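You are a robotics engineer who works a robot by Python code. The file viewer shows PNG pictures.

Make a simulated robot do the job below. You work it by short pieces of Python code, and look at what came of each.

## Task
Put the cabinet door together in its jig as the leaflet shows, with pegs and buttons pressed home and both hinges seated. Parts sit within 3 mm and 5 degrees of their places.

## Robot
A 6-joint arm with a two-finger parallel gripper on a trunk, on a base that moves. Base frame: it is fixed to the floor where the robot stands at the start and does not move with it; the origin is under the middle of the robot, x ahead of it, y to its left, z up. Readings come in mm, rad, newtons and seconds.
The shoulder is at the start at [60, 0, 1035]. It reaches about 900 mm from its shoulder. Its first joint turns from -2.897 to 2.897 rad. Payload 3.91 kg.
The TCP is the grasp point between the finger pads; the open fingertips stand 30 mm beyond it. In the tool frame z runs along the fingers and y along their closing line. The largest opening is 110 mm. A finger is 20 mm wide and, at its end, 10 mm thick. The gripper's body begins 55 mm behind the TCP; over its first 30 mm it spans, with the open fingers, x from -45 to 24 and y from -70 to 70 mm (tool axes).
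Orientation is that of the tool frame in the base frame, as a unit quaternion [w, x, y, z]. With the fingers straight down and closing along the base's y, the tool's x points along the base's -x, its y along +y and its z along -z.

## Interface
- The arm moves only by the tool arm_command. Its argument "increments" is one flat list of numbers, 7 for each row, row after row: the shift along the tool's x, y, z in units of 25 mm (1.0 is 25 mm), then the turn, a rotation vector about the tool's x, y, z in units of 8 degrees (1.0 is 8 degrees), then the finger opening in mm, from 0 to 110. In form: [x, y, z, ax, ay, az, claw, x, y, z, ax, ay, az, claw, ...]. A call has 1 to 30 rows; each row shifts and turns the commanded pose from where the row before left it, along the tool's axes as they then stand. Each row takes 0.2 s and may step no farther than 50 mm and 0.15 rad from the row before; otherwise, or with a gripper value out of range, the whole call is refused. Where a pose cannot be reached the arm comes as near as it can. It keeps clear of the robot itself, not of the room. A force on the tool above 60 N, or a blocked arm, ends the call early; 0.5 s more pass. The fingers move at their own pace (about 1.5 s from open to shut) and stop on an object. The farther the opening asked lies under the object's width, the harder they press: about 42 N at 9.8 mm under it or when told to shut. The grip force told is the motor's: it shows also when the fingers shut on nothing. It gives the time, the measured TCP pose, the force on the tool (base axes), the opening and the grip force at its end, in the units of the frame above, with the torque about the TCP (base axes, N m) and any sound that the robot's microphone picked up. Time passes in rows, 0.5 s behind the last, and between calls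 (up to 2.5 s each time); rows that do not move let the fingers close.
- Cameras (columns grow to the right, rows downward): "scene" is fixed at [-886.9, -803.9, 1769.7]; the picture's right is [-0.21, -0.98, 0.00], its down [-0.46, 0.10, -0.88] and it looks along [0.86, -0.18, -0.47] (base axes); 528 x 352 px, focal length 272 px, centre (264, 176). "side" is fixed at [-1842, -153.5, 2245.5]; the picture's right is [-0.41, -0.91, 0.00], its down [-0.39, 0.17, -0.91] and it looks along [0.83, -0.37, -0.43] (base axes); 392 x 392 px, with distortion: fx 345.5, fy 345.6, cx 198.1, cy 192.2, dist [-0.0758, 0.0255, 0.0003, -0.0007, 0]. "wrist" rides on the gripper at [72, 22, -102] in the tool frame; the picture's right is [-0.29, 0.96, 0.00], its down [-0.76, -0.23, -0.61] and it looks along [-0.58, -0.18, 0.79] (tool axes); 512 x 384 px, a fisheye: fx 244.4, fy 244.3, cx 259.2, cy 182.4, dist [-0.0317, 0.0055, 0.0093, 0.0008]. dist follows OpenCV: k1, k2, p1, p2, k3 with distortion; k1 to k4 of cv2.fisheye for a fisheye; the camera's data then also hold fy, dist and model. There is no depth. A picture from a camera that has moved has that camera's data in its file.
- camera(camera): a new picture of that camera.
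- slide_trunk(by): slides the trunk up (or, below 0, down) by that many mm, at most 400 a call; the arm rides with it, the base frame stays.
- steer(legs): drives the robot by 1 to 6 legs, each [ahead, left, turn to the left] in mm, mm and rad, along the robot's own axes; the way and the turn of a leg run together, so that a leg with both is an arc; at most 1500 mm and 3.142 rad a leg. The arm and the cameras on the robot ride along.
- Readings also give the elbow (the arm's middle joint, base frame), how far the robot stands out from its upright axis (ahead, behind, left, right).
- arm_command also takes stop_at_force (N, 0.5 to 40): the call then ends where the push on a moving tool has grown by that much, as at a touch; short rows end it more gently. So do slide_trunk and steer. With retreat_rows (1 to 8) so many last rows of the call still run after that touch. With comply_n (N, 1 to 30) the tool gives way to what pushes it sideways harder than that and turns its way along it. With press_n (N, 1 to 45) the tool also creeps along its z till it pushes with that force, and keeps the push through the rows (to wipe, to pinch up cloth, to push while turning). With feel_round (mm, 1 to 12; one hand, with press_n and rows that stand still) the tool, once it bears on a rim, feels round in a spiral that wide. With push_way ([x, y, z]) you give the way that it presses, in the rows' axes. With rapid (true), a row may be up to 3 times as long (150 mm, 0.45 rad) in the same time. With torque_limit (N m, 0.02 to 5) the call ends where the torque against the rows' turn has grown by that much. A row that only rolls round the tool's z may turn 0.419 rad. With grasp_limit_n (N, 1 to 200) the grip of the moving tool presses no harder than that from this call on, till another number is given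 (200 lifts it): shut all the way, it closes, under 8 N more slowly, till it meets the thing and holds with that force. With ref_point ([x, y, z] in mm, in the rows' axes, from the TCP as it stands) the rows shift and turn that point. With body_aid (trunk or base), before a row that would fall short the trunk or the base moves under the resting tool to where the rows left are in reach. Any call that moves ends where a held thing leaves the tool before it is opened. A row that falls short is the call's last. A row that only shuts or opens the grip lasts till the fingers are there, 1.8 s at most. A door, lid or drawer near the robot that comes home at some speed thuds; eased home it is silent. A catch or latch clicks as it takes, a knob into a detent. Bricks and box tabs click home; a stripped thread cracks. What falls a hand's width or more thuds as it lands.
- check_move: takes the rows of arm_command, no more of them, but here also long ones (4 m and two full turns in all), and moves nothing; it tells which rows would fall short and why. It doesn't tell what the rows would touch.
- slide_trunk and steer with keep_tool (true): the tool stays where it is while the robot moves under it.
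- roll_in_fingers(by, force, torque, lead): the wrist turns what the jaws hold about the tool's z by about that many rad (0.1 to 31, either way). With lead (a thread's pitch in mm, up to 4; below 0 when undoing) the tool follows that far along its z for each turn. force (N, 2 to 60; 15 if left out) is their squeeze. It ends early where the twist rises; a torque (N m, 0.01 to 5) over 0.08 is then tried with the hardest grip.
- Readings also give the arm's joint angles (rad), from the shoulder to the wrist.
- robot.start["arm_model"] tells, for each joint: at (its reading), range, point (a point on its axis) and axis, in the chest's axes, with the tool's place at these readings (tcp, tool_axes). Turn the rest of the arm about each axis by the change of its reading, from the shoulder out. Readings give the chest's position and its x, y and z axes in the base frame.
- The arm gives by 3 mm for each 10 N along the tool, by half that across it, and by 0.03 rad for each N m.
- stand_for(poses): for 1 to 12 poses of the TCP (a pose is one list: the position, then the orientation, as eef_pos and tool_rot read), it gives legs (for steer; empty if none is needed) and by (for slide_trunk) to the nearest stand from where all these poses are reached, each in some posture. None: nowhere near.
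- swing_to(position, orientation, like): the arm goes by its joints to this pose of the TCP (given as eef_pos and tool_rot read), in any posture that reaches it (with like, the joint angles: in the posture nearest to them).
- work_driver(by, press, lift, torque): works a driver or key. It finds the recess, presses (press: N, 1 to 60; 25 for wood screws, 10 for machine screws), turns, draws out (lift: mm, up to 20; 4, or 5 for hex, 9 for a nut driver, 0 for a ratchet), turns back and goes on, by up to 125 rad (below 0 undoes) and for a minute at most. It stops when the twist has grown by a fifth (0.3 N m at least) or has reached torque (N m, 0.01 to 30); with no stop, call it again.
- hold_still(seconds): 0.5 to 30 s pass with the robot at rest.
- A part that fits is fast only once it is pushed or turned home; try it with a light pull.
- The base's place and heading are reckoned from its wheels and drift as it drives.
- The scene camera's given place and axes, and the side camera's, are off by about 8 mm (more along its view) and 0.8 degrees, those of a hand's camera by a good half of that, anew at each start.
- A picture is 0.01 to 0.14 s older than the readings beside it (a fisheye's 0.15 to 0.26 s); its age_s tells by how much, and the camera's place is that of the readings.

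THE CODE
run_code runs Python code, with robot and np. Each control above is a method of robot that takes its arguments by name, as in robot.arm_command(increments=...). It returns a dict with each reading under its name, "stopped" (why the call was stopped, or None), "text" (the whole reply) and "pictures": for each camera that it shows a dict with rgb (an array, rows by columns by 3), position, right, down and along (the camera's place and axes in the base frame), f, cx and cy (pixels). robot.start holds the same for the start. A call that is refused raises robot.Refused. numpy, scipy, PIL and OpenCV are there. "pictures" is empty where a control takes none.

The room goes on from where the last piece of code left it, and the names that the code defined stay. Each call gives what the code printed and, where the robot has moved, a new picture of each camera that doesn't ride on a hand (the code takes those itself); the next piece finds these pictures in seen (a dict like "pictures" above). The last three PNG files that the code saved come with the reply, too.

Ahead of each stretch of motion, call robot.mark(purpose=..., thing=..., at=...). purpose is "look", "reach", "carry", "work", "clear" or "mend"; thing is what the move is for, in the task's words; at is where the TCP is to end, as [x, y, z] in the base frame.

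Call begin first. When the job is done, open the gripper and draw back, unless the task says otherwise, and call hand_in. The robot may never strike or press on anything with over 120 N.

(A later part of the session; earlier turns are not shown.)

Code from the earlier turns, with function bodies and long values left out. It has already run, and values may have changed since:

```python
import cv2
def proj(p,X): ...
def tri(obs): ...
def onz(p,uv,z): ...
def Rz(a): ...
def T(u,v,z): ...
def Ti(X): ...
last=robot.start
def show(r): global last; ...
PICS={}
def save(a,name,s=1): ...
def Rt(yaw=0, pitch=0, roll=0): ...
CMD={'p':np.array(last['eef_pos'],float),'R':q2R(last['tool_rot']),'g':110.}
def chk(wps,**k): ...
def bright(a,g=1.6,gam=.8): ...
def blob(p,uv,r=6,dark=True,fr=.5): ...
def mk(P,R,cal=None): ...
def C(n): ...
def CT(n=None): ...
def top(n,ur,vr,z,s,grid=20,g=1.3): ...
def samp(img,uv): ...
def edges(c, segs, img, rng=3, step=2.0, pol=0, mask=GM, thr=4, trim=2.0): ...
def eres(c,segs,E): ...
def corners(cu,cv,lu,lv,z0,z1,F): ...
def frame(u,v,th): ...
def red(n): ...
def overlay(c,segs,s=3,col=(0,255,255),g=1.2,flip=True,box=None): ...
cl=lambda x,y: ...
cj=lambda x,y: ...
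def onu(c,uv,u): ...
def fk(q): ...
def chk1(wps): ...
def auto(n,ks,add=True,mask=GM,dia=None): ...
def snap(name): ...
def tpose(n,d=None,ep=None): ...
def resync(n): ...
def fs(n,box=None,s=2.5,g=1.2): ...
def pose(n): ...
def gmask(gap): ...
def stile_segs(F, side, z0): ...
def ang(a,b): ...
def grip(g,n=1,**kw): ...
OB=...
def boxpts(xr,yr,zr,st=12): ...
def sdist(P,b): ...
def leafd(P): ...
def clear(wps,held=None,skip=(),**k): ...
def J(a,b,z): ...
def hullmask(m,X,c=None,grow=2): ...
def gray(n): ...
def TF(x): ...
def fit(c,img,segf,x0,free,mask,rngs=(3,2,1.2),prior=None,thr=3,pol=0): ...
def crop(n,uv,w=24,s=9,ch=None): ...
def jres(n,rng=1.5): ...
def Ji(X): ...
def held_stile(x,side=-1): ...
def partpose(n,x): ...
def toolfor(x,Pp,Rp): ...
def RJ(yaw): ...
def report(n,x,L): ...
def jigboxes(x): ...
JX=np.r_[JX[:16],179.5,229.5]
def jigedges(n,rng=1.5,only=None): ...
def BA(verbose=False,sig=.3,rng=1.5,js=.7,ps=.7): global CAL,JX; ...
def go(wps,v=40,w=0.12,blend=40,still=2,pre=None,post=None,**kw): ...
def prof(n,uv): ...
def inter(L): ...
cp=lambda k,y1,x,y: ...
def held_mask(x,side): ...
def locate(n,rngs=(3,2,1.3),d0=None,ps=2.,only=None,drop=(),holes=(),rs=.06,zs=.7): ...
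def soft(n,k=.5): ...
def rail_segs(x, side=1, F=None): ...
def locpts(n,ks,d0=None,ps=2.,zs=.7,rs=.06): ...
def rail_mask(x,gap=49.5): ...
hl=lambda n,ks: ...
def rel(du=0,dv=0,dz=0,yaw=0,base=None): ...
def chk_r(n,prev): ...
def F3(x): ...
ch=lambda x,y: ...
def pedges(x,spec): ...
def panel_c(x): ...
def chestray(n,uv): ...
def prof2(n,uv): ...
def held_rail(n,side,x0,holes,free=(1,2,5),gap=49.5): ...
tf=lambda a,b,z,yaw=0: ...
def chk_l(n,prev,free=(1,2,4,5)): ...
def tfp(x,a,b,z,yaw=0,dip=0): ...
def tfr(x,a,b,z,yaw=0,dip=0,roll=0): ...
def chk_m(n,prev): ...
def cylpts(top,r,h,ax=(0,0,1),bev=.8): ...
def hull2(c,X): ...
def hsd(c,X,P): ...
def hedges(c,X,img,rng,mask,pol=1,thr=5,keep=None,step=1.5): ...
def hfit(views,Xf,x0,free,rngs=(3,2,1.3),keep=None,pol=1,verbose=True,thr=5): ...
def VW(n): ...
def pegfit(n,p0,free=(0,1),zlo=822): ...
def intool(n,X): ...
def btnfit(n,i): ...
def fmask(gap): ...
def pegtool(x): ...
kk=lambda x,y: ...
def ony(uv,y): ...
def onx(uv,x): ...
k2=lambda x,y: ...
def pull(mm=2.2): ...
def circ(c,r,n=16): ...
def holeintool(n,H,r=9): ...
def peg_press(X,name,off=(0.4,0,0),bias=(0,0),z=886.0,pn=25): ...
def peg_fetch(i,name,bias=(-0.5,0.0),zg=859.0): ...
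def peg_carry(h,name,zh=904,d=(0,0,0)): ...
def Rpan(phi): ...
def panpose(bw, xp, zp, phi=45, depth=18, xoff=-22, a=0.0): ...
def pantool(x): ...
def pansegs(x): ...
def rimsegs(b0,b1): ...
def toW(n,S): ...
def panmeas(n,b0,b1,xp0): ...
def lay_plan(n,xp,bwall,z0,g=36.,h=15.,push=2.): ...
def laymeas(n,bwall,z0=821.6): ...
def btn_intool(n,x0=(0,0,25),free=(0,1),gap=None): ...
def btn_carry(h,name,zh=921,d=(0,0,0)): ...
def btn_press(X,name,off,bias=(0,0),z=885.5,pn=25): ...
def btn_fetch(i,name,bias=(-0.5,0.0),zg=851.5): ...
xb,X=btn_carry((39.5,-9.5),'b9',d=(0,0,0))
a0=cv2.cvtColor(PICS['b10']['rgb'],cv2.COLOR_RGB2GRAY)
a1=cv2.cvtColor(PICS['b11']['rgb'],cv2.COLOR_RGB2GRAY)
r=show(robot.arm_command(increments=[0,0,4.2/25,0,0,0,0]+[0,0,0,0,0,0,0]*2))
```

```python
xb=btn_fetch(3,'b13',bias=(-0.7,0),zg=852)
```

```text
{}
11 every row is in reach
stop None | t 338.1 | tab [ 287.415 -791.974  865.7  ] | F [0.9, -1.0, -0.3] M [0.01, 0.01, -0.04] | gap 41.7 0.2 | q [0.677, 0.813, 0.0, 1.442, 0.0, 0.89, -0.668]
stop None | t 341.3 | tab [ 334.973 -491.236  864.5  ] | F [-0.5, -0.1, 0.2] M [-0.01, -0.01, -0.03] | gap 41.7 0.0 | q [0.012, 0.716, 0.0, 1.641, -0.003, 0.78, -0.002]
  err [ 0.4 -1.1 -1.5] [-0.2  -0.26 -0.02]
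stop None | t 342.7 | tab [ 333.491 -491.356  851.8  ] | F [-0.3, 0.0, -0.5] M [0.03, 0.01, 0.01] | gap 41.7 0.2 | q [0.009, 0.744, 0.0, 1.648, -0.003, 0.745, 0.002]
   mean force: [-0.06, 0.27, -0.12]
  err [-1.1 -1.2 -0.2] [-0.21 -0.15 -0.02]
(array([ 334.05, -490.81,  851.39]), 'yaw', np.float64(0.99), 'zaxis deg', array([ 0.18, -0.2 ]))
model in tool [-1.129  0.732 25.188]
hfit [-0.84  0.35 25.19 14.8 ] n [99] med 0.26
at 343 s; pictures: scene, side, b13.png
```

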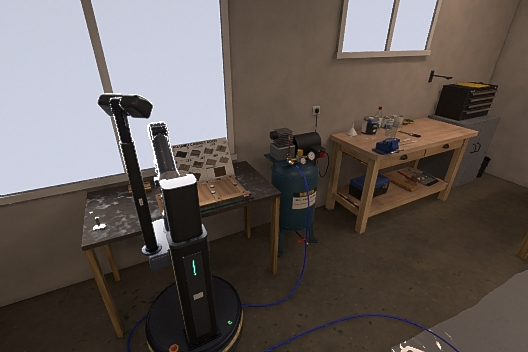

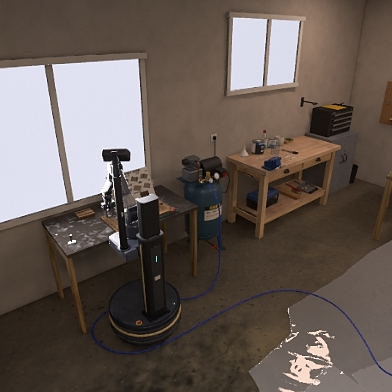

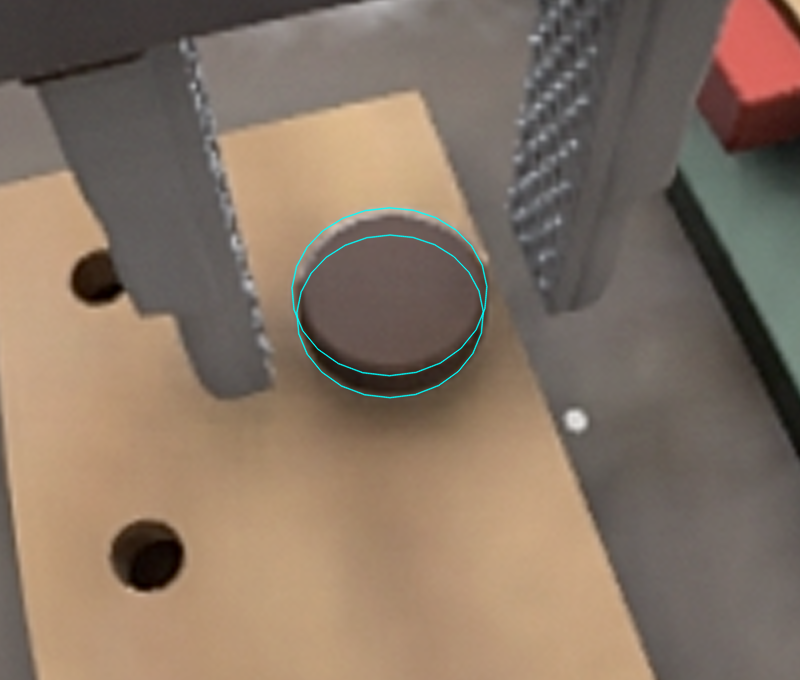

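```python
xb,X=btn_carry((0,165.9),'b14',d=(0,0,0.3)); save(fs('b14',s=2.5),'b14f.png')
```

```text
stop None | t 343.7 | tab [ 335.703 -489.671  851.8  ] | F [-1.0, -0.6, 2.4] M [0.0, 0.03, -0.01] | gap 27.9 42.5 | q [0.007, 0.745, 0.0, 1.642, -0.003, 0.75, 0.003]
stop None | t 346.0 | tab [ 244.125 -617.008  921.2  ] | F [0.7, 0.3, 0.0] M [0.01, -0.01, -0.03] | gap 27.8 42.0 | q [0.361, 0.456, 0.0, 1.852, -0.002, 0.829, -0.351]
   mean force: [0.26, -0.22, 0.08]
  err [0.2 0.3 0.2] [-0.21 -0.15 -0.02]
(array([ 244.23, -617.7 ,  920.96]), 'yaw', np.float64(0.96), 'zaxis deg', array([ 0.21, -0.16]))
model hole in tool [ 0.586  0.63  88.302]
hfit [ 0.32 -0.02 24.4  14.8 ] n [40] med 0.15
hole [ -0.61 165.54 832.65] rad px 3.4 in tool [ 1.19  0.27 88.3 ]
at 346 s; pictures: scene, side, b14.png, b14f.png
```

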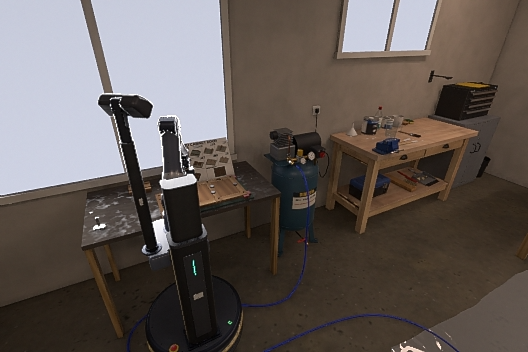

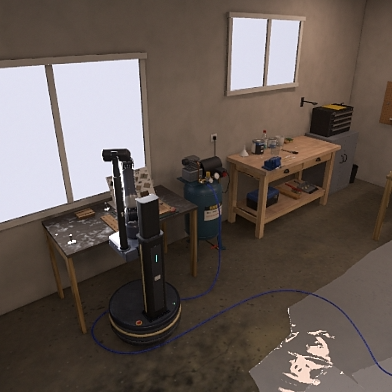

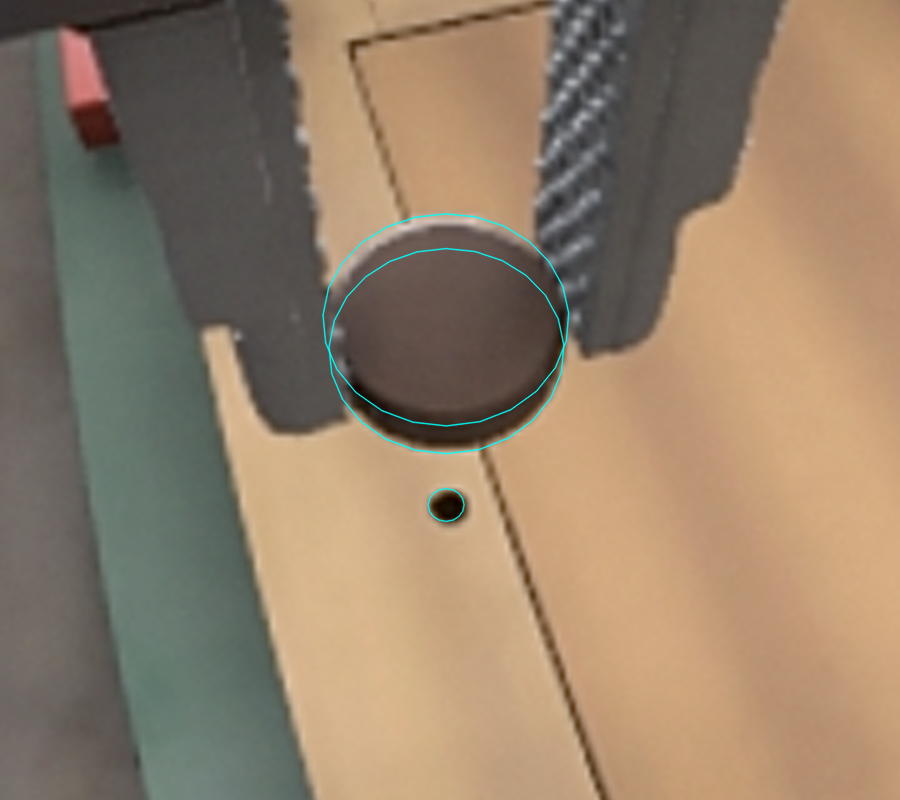

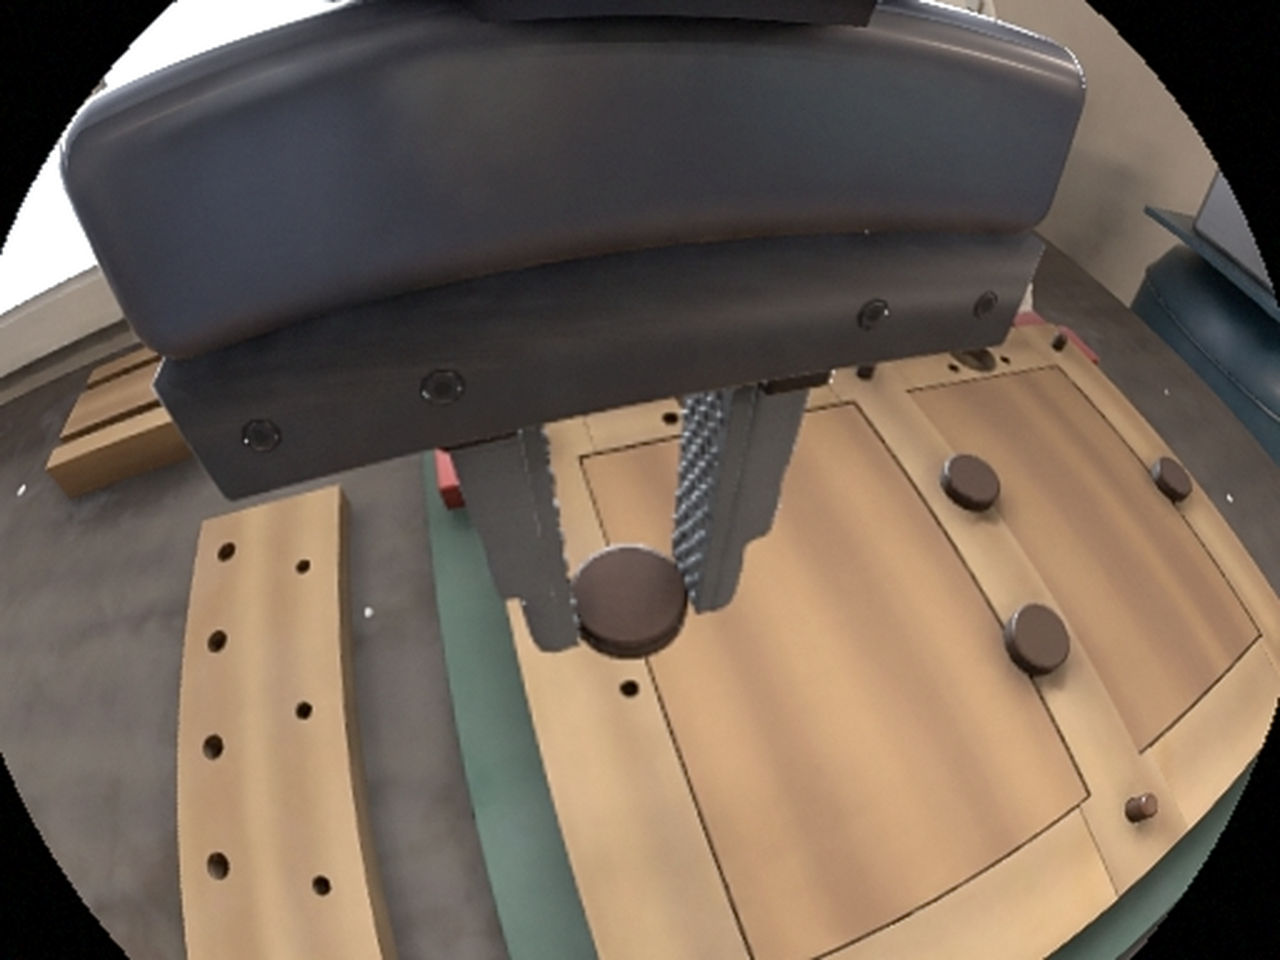

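```python
r=btn_press(X,'b15',(0.0,0.0),bias=(0,0.2),z=881)
if r and 'snap' in r['text']: pull(1.8); snap('b16')
```

```text
stop None | t 347.5 | tab [ 243.518 -618.502  880.7  ] | F [0.1, 1.0, -0.5] M [0.02, -0.03, 0.01] | gap 27.8 41.7 | q [0.363, 0.552, 0.0, 1.878, -0.002, 0.707, -0.353]
   mean force: [-0.06, 0.07, 0.12]
  err [ 0.2 -1.  -0.3] [-0.21 -0.15 -0.02]
lateral err [ 0.16 -0.8 ]
stop stopped in row 5: it sank and bears again, or is held from two sides; the commanded pose is now the measured one | t 350.6 | tab [ 242.966 -616.698  866.8  ] | F [-2.1, 0.5, 2.3] M [0.05, 0.05, 0.02] | gap 27.9 41.9 | q [0.363, 0.588, 0.0, 1.881, 0.002, 0.674, -0.356]
['mean force: [-1.25, -0.09, 5.37]', 'the tool went since the first touch: [-0.4, -0.1, -0.8]', 'heard: snap']
stop None | t 351.4 | tab [ 243.107 -616.943  866.8  ] | F [-2.3, 1.4, 0.0] M [0.1, 0.07, 0.01] | gap 28.0 42.1 | q [0.365, 0.59, 0.0, 1.878, 0.003, 0.677, -0.36]
  pull mean force [-2.52, 1.6, -1.02]
at 351 s; pictures: scene, side, b15.png
```

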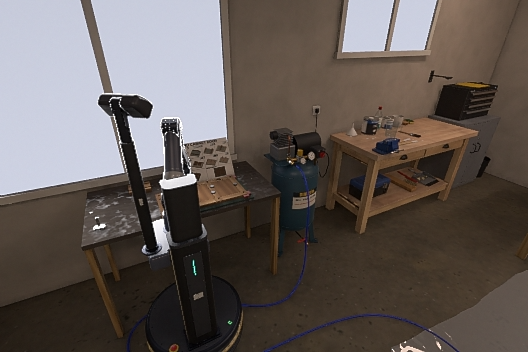

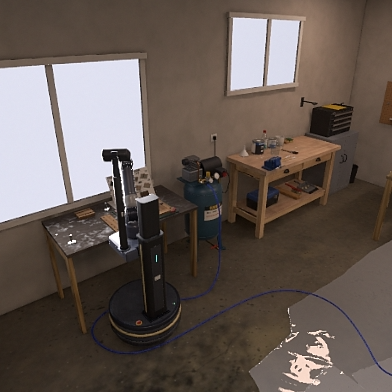

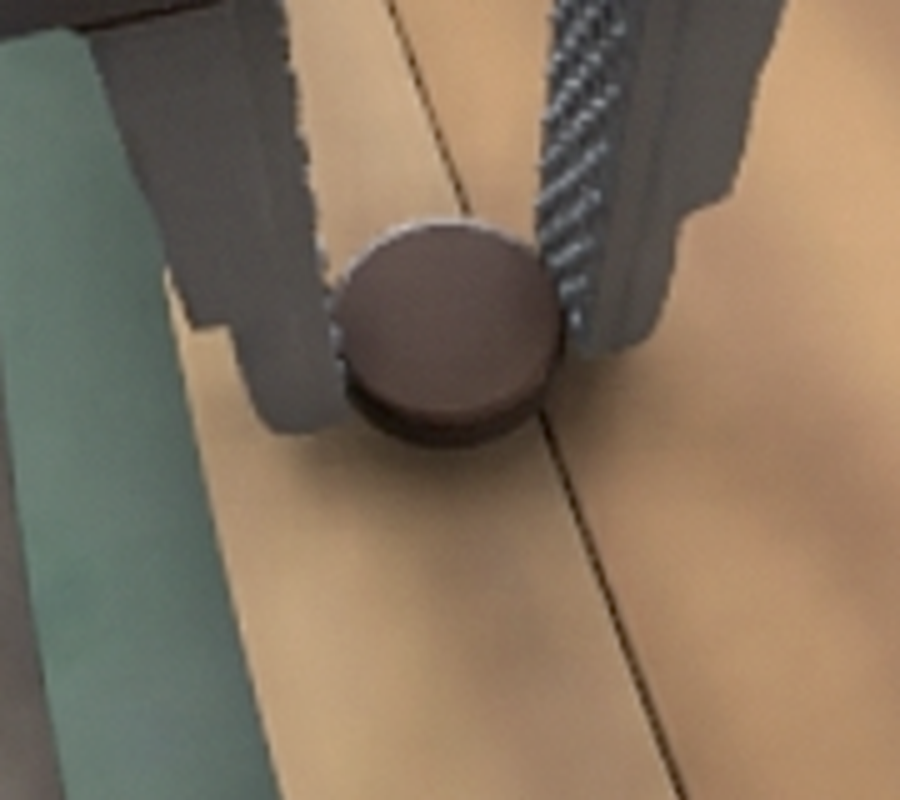

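```python
def views_of(X,names=None,maxd=480):
    out=[]
    for n in names or PICS:
        p=PICS[n]
        if p.get('model')!='fisheye': continue
        try: c=C(n)
        except Exception as e: continue
        uv=proj(c,X)[0]; d=np.linalg.norm(X-np.array(c['position']))
        if (X-np.array(c['position']))@np.array(c['along'])<0: continue
        if 12<uv[0]<500 and 12<uv[1]<372 and np.hypot(uv[0]-259,uv[1]-182)<255 and d<maxd:
            g=p.get('gap',110); m=gmask(g)|fmask(g)
            if not m[int(uv[1]),int(uv[0])]: out.append((round(d),n,uv.round()))
    return sorted(out,key=lambda x:x[0])
def persp(n,X,half=60,S=400,g=1.3):
    # virtual pinhole view from picture n aimed at X, world-up upright
    c=C(n);o=np.array(c['position'],float);f=X-o;d=np.linalg.norm(f);f/=d;r=np.cross(f,[0,0,1]);r/=np.linalg.norm(r);dn=np.cross(f,r)
    t=(np.arange(S)+.5-S/2)/(S/2)*half;P=X+t[None,:,None]*r+t[:,None,None]*dn
    uv=proj(c,P.reshape(-1,3)).reshape(S,S,2).astype(np.float32)
    a=bright(cv2.remap(c['rgb'],uv[...,0],uv[...,1],cv2.INTER_LANCZOS4),g).copy()
    v=dict(position=o,right=r,down=dn,along=f,f=d*S/2/half,cx=S/2-.5,cy=S/2-.5,rgb=a,model='pin',dist=None)
    return v
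def sheet(L,X,name,half=60,S=380,segs=None,cols=4):
    ims=[]
    for n in L:
        v=persp(n,X,half,S);a=v['rgb'].copy()
        if segs is not None:
            for A,B in segs:
                uv=proj(v,[A,B]); cv2.line(a,tuple((uv[0]*16).astype(int)),tuple((uv[1]*16).astype(int)),(0,255,255),1,cv2.LINE_AA,4)
        cv2.putText(a,n+' '+str(Ti(v['position']).round().astype(int)),(4,14),0,.45,(255,255,0),1); ims.append(a)
    while len(ims)%cols: ims.append(np.zeros_like(ims[0]))
    save(np.vstack([np.hstack(ims[i:i+cols]) for i in range(0,len(ims),cols)]),name)
HB=T(480,-545,835);HA=T(160,-100,835)
vb=views_of(HB);va=views_of(HA);print([(d,n) for d,n,_ in vb]);print([(d,n) for d,n,_ in va])
sheet([n for d,n,_ in vb[:12]],HB,'hb.png'); sheet([n for d,n,_ in va[:12]],HA,'ha.png')
```

```text
[(311, 'k11'), (327, 'k10'), (375, 'b10'), (376, 'b12'), (377, 'b11'), (399, 'b9'), (461, 'l1'), (464, 'g1'), (466, 'g2')]
[(421, 'p1')]
at 351 s; pictures: hb.png, ha.png
```

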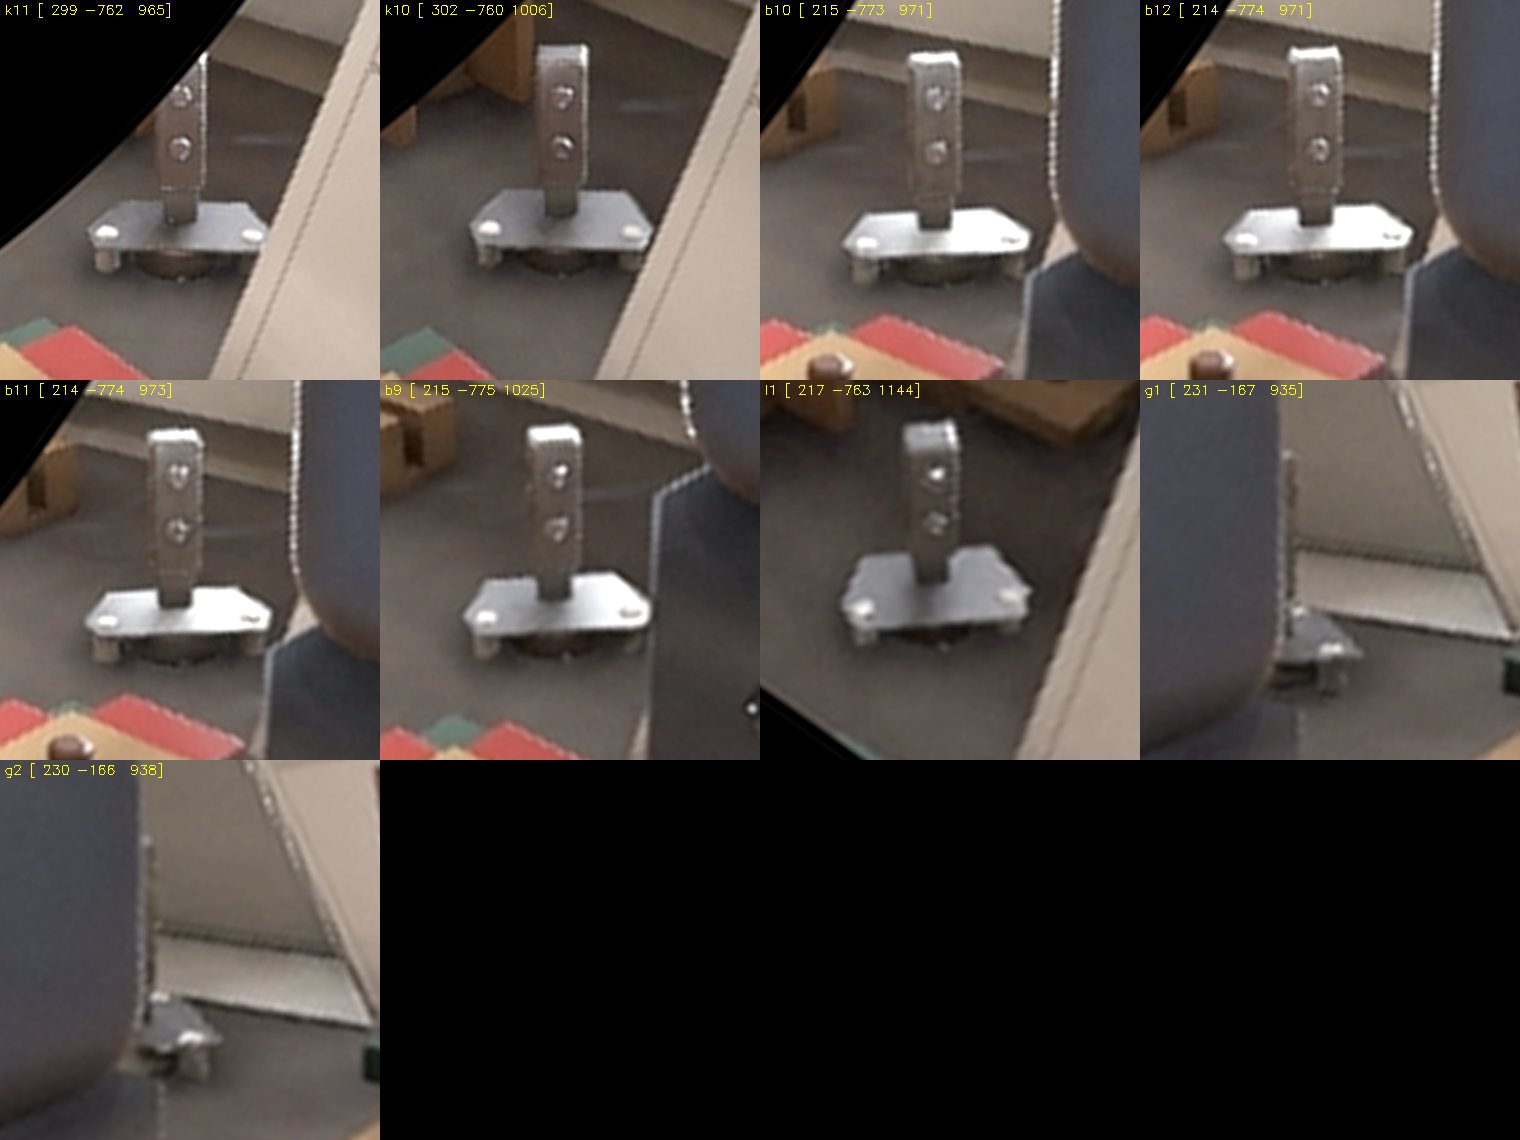

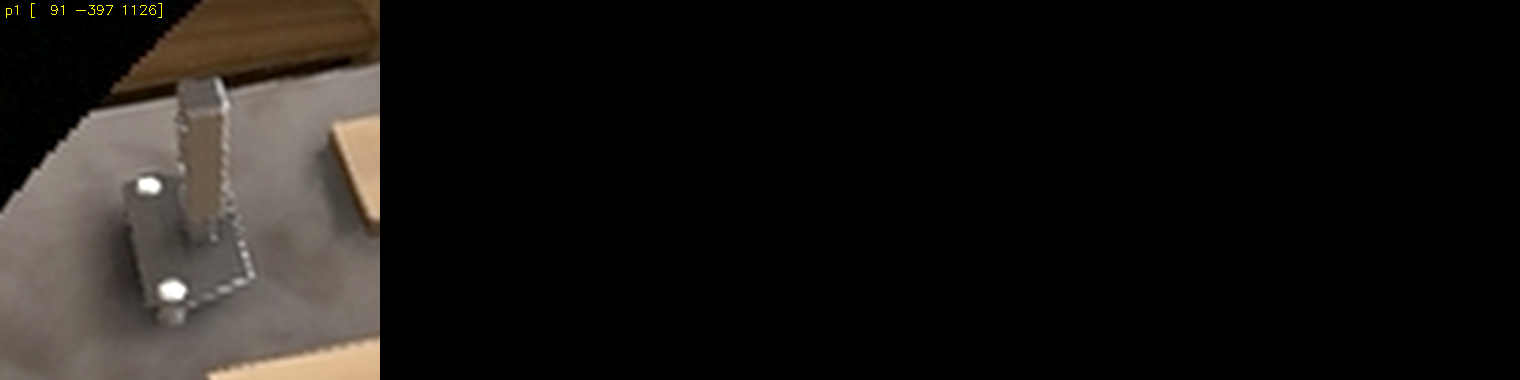

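```python
V={n:persp(n,HB,60,380) for n in('k10','k11','b10','b9','l1','g1')}
F={'L':{'k10':(109,229),'k11':(106,233),'b10':(106,243),'b9':(106,237),'l1':(104,229),'g1':(191,270)},
   'R':{'k10':(252,232),'k11':(253,235),'b10':(254,238),'b9':(250,231),'l1':(251,216),'g1':(159,231)},
   'top':{'k10':(183,51),'b10':(175,59),'b9':(173,54),'l1':(170,56)},
   's1':{'k10':(183,97),'k11':(182,96),'b10':(177,98),'b9':(178,95),'l1':(175,96)},
   's2':{'k10':(182,147),'k11':(181,148),'b10':(177,151),'b9':(177,148),'l1':(175,143)}}
HF={}
for k,o in F.items():
    X,res=tri([(V[n],uv) for n,uv in o.items()]); HF[k]=Ti(X); print(k,Ti(X).round(1),np.round(res,0).tolist())
d=HF['L']-HF['R']; print('span',np.hypot(*d[:2]),'yaw',np.degrees(np.arctan2(-d[0],d[1])))
sheet(['p1','n1','n2','n10'],T(160,-100,835),'ha.png',half=70)
print([ (n,proj(C(n),HA)[0].round()) for n in('p1','p2','p3','a1','n1','n2','n10')])
```

```text
L [ 464.  -522.4  815.8] [[-0.0, -1.0], [3.0, 0.0], [-2.0, -1.0], [-1.0, 0.0], [1.0, -0.0], [2.0, 2.0]]
R [ 498.7 -555.6  816.2] [[2.0, 0.0], [1.0, 2.0], [-3.0, -3.0], [1.0, -2.0], [-0.0, 0.0], [1.0, 2.0]]
top [ 492.1 -527.7  872.5] [[1.0, 2.0], [-2.0, -2.0], [-0.0, 0.0], [1.0, -1.0]]
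s1 [ 487.8 -532.7  861. ] [[1.0, -2.0], [2.0, 0.0], [-1.0, -0.0], [-2.0, 1.0], [0.0, 2.0]]
s2 [ 486.1 -534.1  843.9] [[0.0, -1.0], [1.0, 1.0], [-1.0, -0.0], [-1.0, -0.0], [0.0, 1.0]]
span 47.91268360190366 yaw 46.28405793449183
[('p1', array([467.,  49.])), ('p2', array([299.,  11.])), ('p3', array([281., -42.])), ('a1', array([544., 111.])), ('n1', array([452., 192.])), ('n2', array([462., 206.])), ('n10', array([483., 199.]))]
at 351 s; pictures: ha.png
```

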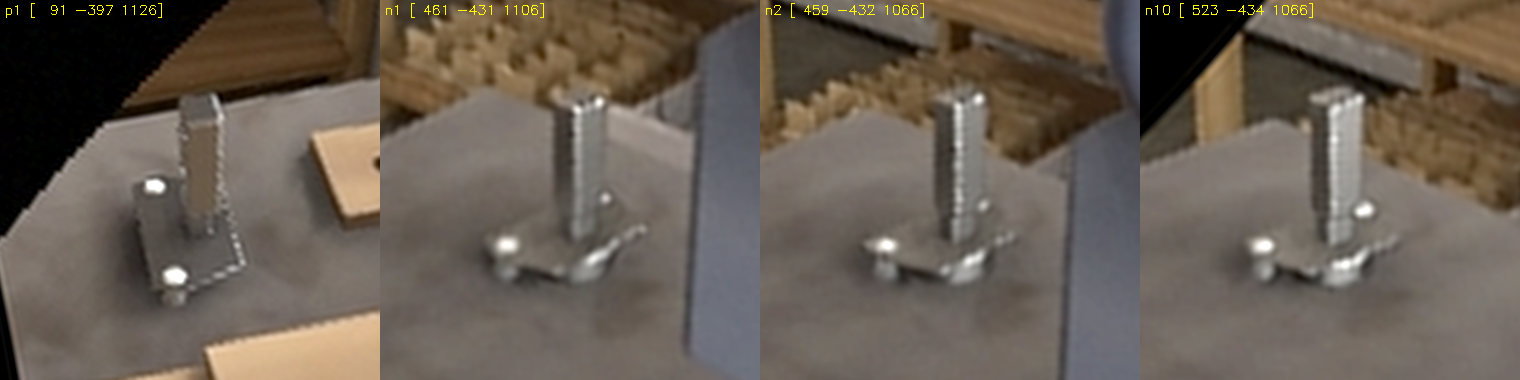

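```python
V={n:persp(n,T(160,-100,835),70,380) for n in('p1','n1','n2','n10')}
F={'L':{'p1':(155,186),'n1':(225,198),'n2':(224,205),'n10':(226,210)},'R':{'p1':(175,276),'n1':(126,245),'n2':(125,245),'n10':(122,245)},'top':{'p1':(200,109),'n1':(200,101),'n2':(201,97),'n10':(197,96)}}
HFA={}
for k,o in F.items():
    X,res=tri([(V[n],uv) for n,uv in o.items()]); HFA[k]=Ti(X); print(k,Ti(X).round(1),np.round(res,0).tolist())
d=HFA['L']-HFA['R']; ya=np.arctan2(-d[0],d[1]); print('span',np.hypot(*d[:2]),'yaw',np.degrees(ya)); mid=(HFA['L']+HFA['R'])/2; print('arm off',Rz(-ya)@(HFA['top']-mid))
OB['hingeB']=((460,515),(-565,-510),(798.5,875)); OB['hingeA']=((135,185),(-135,-65),(798.5,875))
g0=CMD['g'];CMD['g']=40
p0=Ti(CMD['p'])
for tag,w in dict(B=[(T(p0[0],p0[1],905),Rt(1),42),(T(440,-570,935),Rt(40),42),(T(491,-529,925),Rt(46.3),40),(T(491,-529,872),Rt(46.3),40)],
    cupR=[(T(491,-529,935),Rt(46.3),40),(T(400,-640,935),Rt(10),40),(J(134,-87.5,930),Rt(1),16),(J(134,-87.5,890),Rt(1),16)],
    A=[(T(p0[0],p0[1],930),Rt(1),42),(T(*HFA['top'][:2],925),Rt(np.degrees(ya)),40),(T(*HFA['top'][:2],872),Rt(np.degrees(ya)),40)]).items():
    print(tag); clear(w,skip=('jig',)); chk(w)
CMD['g']=g0
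```

```text
L [152.5 -72.5 814.8] [[0.0, -3.0], [-2.0, 2.0], [-2.0, 0.0], [2.0, 0.0]]
R [ 149.1 -123.5  816.6] [[-0.0, -2.0], [-1.0, 1.0], [-0.0, 2.0], [1.0, -1.0]]
top [164.  -99.3 872.8] [[0.0, -2.0], [-1.0, 0.0], [-2.0, 1.0], [2.0, 0.0]]
span 51.08763196481192 yaw -3.8084425285167116
arm off [13.29  -0.403 57.061]
B
{('body', 'leaflet'): (20, [491.0, -529.0, 872.0]), ('fing', 'hingeB'): (-15, [491.0, -529.0, 888.0])}
12 every row is in reach
cupR
{('fing', 'hingeB'): (15, [432.0, -550.0, 919.0]), ('fing', 'leaflet'): (28, [461.0, -565.0, 935.0])}
21 every row is in reach
A
{('fing', 'hingeA'): (-16, [164.0, -99.0, 872.0])}
18 every row is in reach
at 351 s; pictures: scene, side
```

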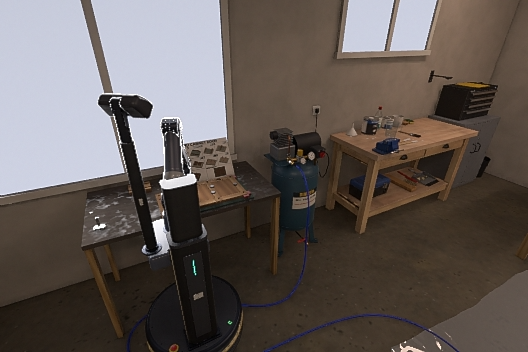

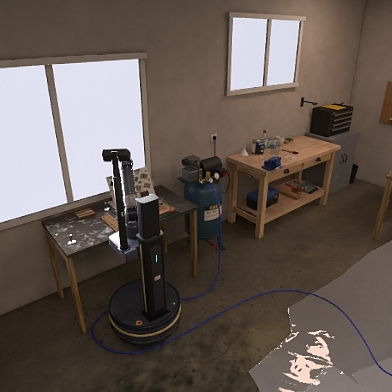

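```python
w=[(T(p0[0],p0[1],905),Rt(1),42),(T(175,-170,925),Rt(-3),40),(T(164,-99.3,925),Rt(-3.5),40),(T(164,-99.3,914),Rt(-3.5),40)]
robot.mark(purpose='clear',thing='button',at=w[0][0].round(1).tolist())
grip(42,1)
robot.mark(purpose='reach',thing='hinge',at=T(164,-99.3,866).round(1).tolist())
r=go(w,blend=25,still=3)
snap('q1'); print(pose('q1'))
save(fs('q1',box=(170,50,350,200),s=7),'q1.png')
```

```text
stop None | t 352.7 | tab [ 243.833 -618.483  867.4  ] | F [-0.3, 0.0, -0.4] M [0.03, 0.02, -0.04] | gap 41.9 0.1 | q [0.361, 0.588, 0.0, 1.878, 0.003, 0.681, -0.356]
stop None | t 357.6 | tab [164.882 -99.05  913.7  ] | F [-0.1, -0.6, 0.5] M [-0.01, -0.01, 0.04] | gap 41.0 0.1 | q [-0.958, 0.707, 0.0, 1.452, 0.002, 0.979, 1.038]
   mean force: [-0.02, -0.38, -0.34]
  err [ 0.9  0.3 -0.3] [0.11 0.01 0.21]
(array([164.75, -98.99, 913.27]), 'yaw', np.float64(-3.31), 'zaxis deg', array([0.03, 0.08]))
at 358 s; pictures: scene, side, q1.png
```

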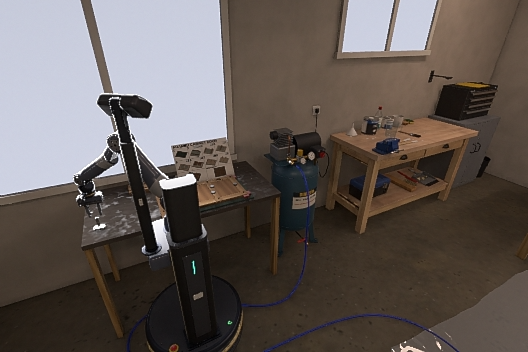

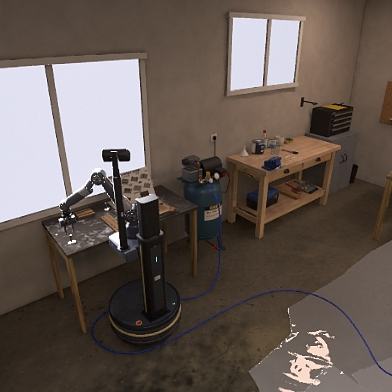

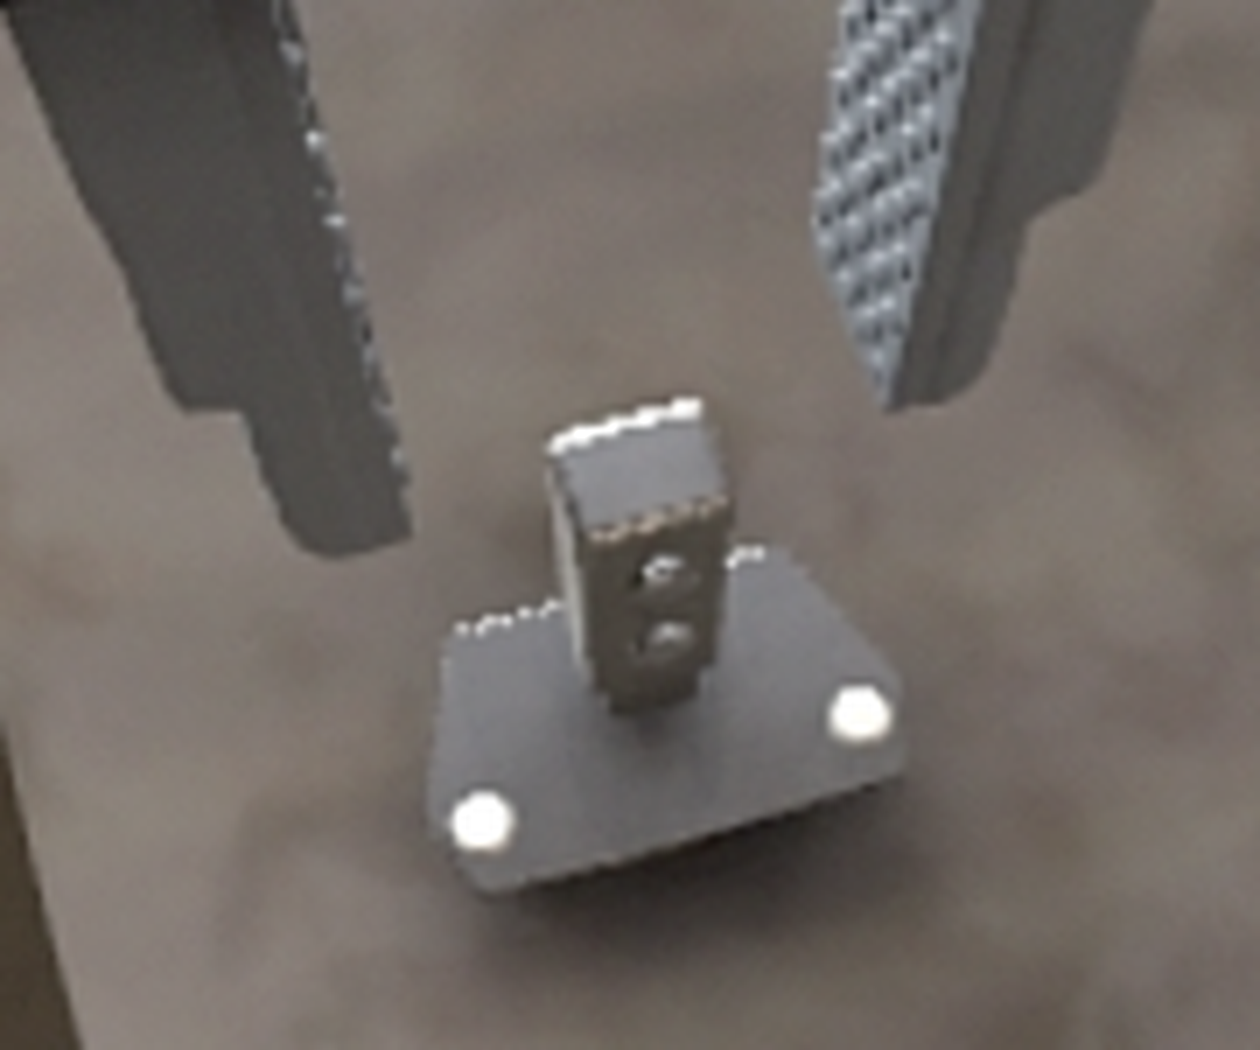

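```python
def cr(X,Y,box,s): return (box[2]-1-((X+.5)/s-.5),box[3]-1-((Y+.5)/s-.5))
bx=(170,50,350,200);c=C('q1')
sc=[]
for P_ in((482,822),(860,713)):
    uv,rad=blob(PICS['q1'],cr(*P_,bx,7),8,dark=False); X=onz(c,[uv],815.5)[0]; sc.append(X); print(Ti(X).round(2),intool('q1',X).round(2),rad)
d=Ti(sc[0])-Ti(sc[1]); print('span',np.hypot(*d[:2]),'yaw',np.degrees(np.arctan2(-d[0],d[1])))
tc=onz(c,[cr(*P_,bx,7) for P_ in((550,443),(702,400),(733,500),(590,543))],872.5); print(Ti(tc).round(1),intool('q1',tc).round(1),intool('q1',tc.mean(0)).round(1))
pl=onz(c,[cr(*P_,bx,7) for P_ in((445,632),(778,548),(903,680),(908,775),(483,897),(430,810))],813.5); print(intool('q1',pl).round(1))
nk=onz(c,[cr(*P_,bx,7) for P_ in((612,715),(700,695))],813.5); print(intool('q1',nk).round(1))
```

```text
[150.22 -74.9  815.5 ] [15.94 23.08 97.79] 3.944846848468798
[ 147.65 -122.99  815.5 ] [ 15.72 -25.07  97.73] 3.77768357999625
span 48.153241739746164 yaw -3.055553194130625
[[ 168.1  -92.6  872.5]
 [ 167.6 -108.   872.5]
 [ 156.5 -106.8  872.5]
 [ 156.8  -92.8  872.5]] [[-3.   6.5 40.8]
 [-3.3 -8.8 40.8]
 [ 7.8 -8.4 40.8]
 [ 8.3  5.7 40.8]] [ 2.5 -1.3 40.8]
[[-10.4  21.3  99.8]
 [ -9.8 -23.1  99.7]
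 [ 12.7 -32.3  99.7]
 [ 24.9 -28.5  99.7]
 [ 24.9  25.4  99.8]
 [ 12.4  28.8  99.8]]
[[ 6.2  3.9 99.8]
 [ 6.8 -7.3 99.8]]
at 358 s; pictures: none, as the robot has not moved
```

```python
P,R=tpose('q1'); t=Ti(P+R@[3.0,-1.1,0])
r=go([(T(t[0]-0.5,t[1],866),Rt(-3.2),32)],v=20)
snap('q2'); print(pose('q2'))
def screws(n,z,guess,r=9):
    c=CT(n); out=[]
    for g in guess:
        uv,rad=blob(PICS[n],proj(c,[g[0],g[1],z])[0],r,dark=False); out.append(onz(c,[uv],z)[0]); 
    out=np.array(out); d=out[0]-out[1]
    print('screws',out.round(2).tolist(),'mid',out.mean(0).round(2),'span',round(np.hypot(*d[:2]),2),'yaw(tool z)',round(np.degrees(np.arctan2(-d[0],d[1])),2)); return out
P,R=tpose('q2'); g=[intool('q2',x) for x in sc]; print(g)
s=screws('q2',g[0][2],g,10)
save(fs('q2',box=(170,50,350,200),s=7),'q2.png')
```

```text
stop None | t 359.3 | tab [ 161.55  -101.055  866.1  ] | F [-0.3, -0.5, -0.1] M [-0.03, 0.0, -0.01] | gap 31.8 0.1 | q [-0.962, 0.791, 0.0, 1.482, 0.0, 0.871, 1.045]
   mean force: [-0.36, 0.28, 0.04]
  err [ 0.4 -1.1  0.1] [-0.24  0.09  0.02]
(array([ 161.61, -101.21,  866.29]), 'yaw', np.float64(-3.26), 'zaxis deg', array([-0.11, -0.18]))
[array([12.785, 25.779, 50.734]), array([ 12.614, -22.373,  50.888])]
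screws [[12.81, 24.75, 50.73], [12.67, -23.27, 50.73]] mid [12.74  0.74 50.73] span 48.02 yaw(tool z) -0.16
at 359 s; pictures: scene, side, q2.png
```

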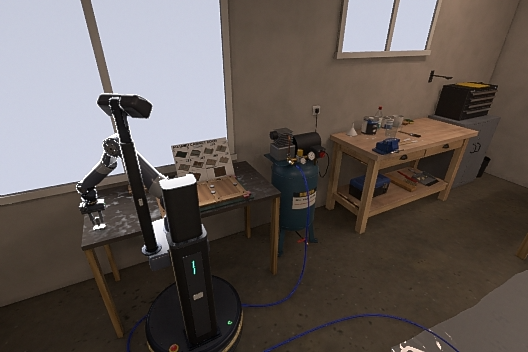

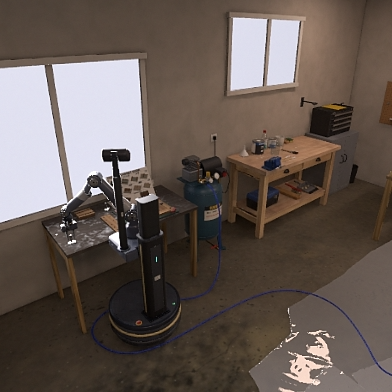

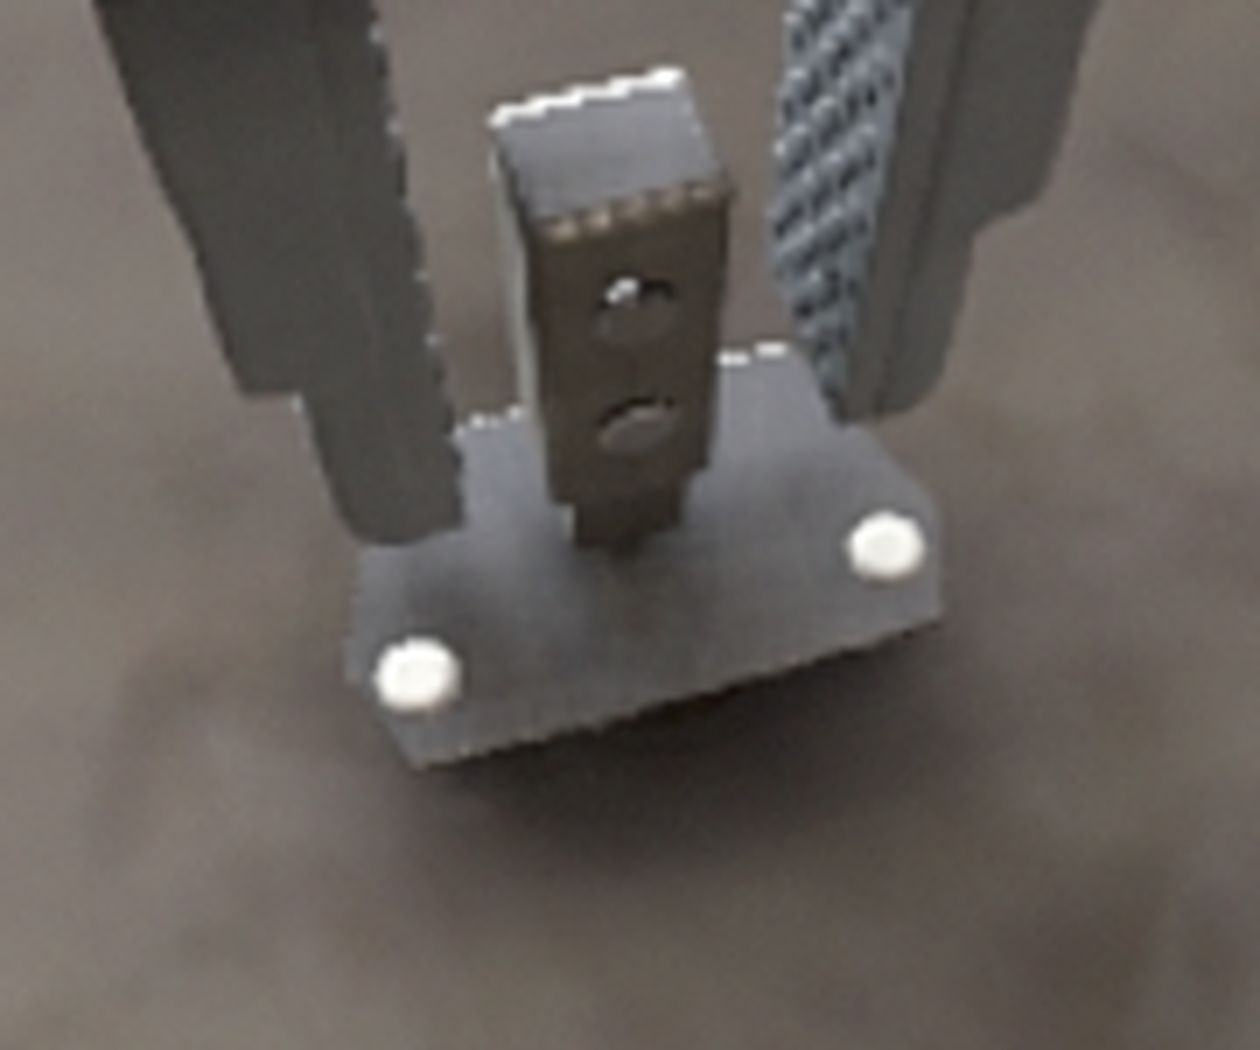

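```python
HH=boxpts((-14,22),(-31,31),(50,67),8)
def hinge_carry(bc,name,via,d=(0,0,0),xs=12.7,zh=940):
    d=np.array(d,float); p0=Ti(CMD['p']); R0=CMD['R']
    tgt=J(119+xs,bc,zh)
    wps=[(T(p0[0],p0[1],930),R0,0)]+via+[(tgt,Rt(JX[2]),0)]
    g0=CMD['g'];CMD['g']=16; clear([(a,b,16) for a,b,c in wps],held=HH,blend=25,skip=('table','hingeA','hingeB')); rr=chk(wps,blend=25); CMD['g']=g0
    if 'every row' not in rr['text']: return
    show(robot.arm_command(increments=list(d/25)+[0,0,0,0]+[0,0,0,0,0,0,0])); CMD['p']=CMD['p']+CMD['R']@d; CMD['g']=0.
    if not 11<last['finger_gap']<18 or last['grasp_force']<25: print('grip not as expected'); return
    robot.mark(purpose='carry',thing='hinge',at=J(119+xs,bc,887).round(1).tolist())
    r=go(wps,blend=25,still=3)
    snap(name); print(pose(name)); save(fs(name,box=(170,30,350,180),s=7),name+'.png')
    return r
r=hinge_carry(-87.5,'q3',[],d=(0,0.3,0))
```

```text
{('held', 'jig'): (26, [291.0, -554.0, 936.0])}
24 every row is in reach
stop None | t 360.5 | tab [ 160.449 -100.139  866.5  ] | F [-0.3, 0.1, 3.1] M [-0.02, -0.02, -0.02] | gap 15.2 41.8 | q [-0.965, 0.787, 0.0, 1.489, 0.0, 0.86, 1.047]
stop None | t 366.6 | tab [ 380.662 -868.206  939.4  ] | F [0.5, 0.6, -1.2] M [-0.02, -0.01, -0.02] | gap 15.2 42.2 | q [0.684, 0.991, 0.0, 0.834, 0.0, 1.318, -0.679]
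   mean force: [0.13, -0.18, -0.67]
  err [ 0.3  0.  -0.6] [-0.02  0.11  0.03]
(array([ 380.99, -868.23,  939.23]), 'yaw', np.float64(1.11), 'zaxis deg', array([-0.1 ,  0.07]))
at 367 s; pictures: scene, side, q3.png
```

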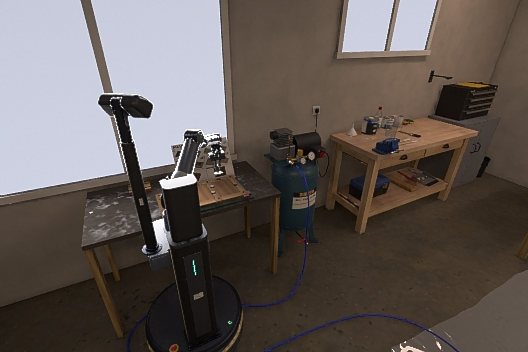

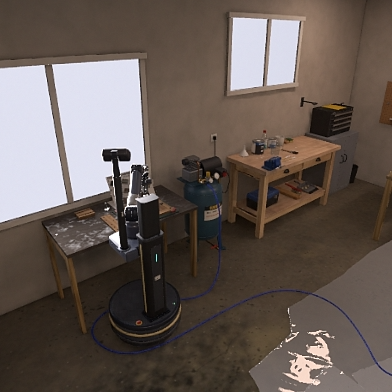

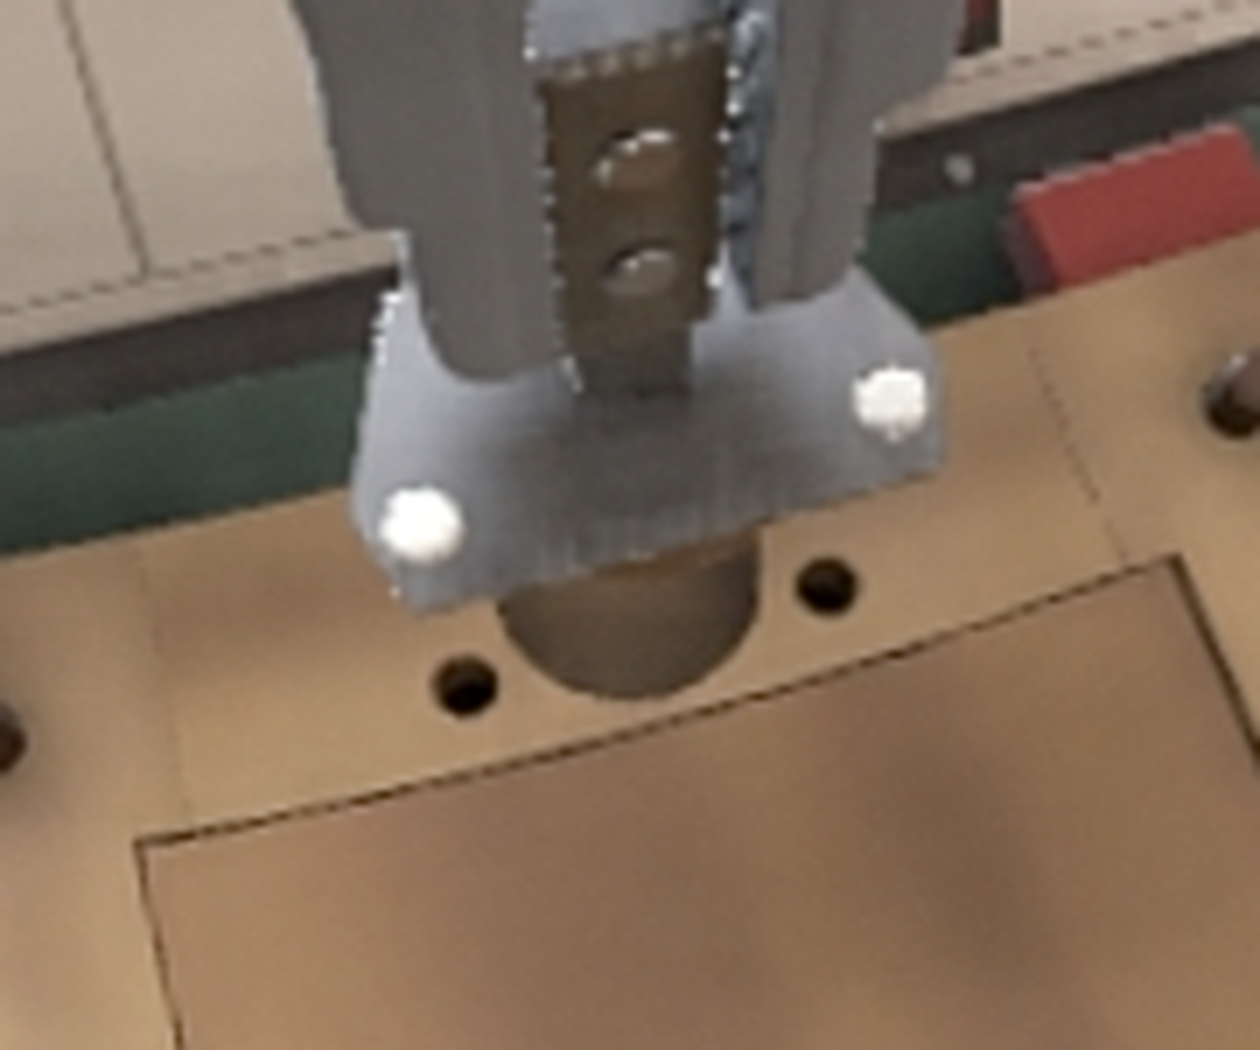

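```python
def hinge_meas(n,bc,zs=50.8):
    s=screws(n,zs,[(12,24),(12,-24)],10); c=C(n); Hs=[]
    for b_ in(bc+24,bc-24):
        uv,rad=blob(PICS[n],proj(c,J(119,b_,832.6))[0],7); Hs.append(onz(c,[uv],832.6)[0])
    Hs=np.array(Hs); ht=intool(n,Hs); d=ht[0]-ht[1]
    print('holes J',Ji(Hs).round(2).tolist(),'in tool mid',ht.mean(0).round(2),'span',round(np.hypot(*d[:2]),2),'yaw(tool z)',round(np.degrees(np.arctan2(-d[0],d[1])),2))
    return s,Hs
s,Hs=hinge_meas('q3',-87.5)
# cup rim check
c=C('q3'); segs=circ(J(128.5,-87.5,832.6),17.5,32)+circ(Hs[0],4)+circ(Hs[1],4)
save(overlay(c,segs,s=7,box=(170,30,350,180)),'q3o.png')
```

```text
screws [[11.76, 24.04, 50.8], [12.02, -24.13, 50.8]] mid [11.89 -0.04 50.8 ] span 48.18 yaw(tool z) 0.31
holes J [[118.43, -62.13, 832.6], [118.46, -109.77, 832.6]] in tool mid [ 13.69   1.44 106.66] span 47.64 yaw(tool z) -0.0
at 367 s; pictures: q3o.png
```

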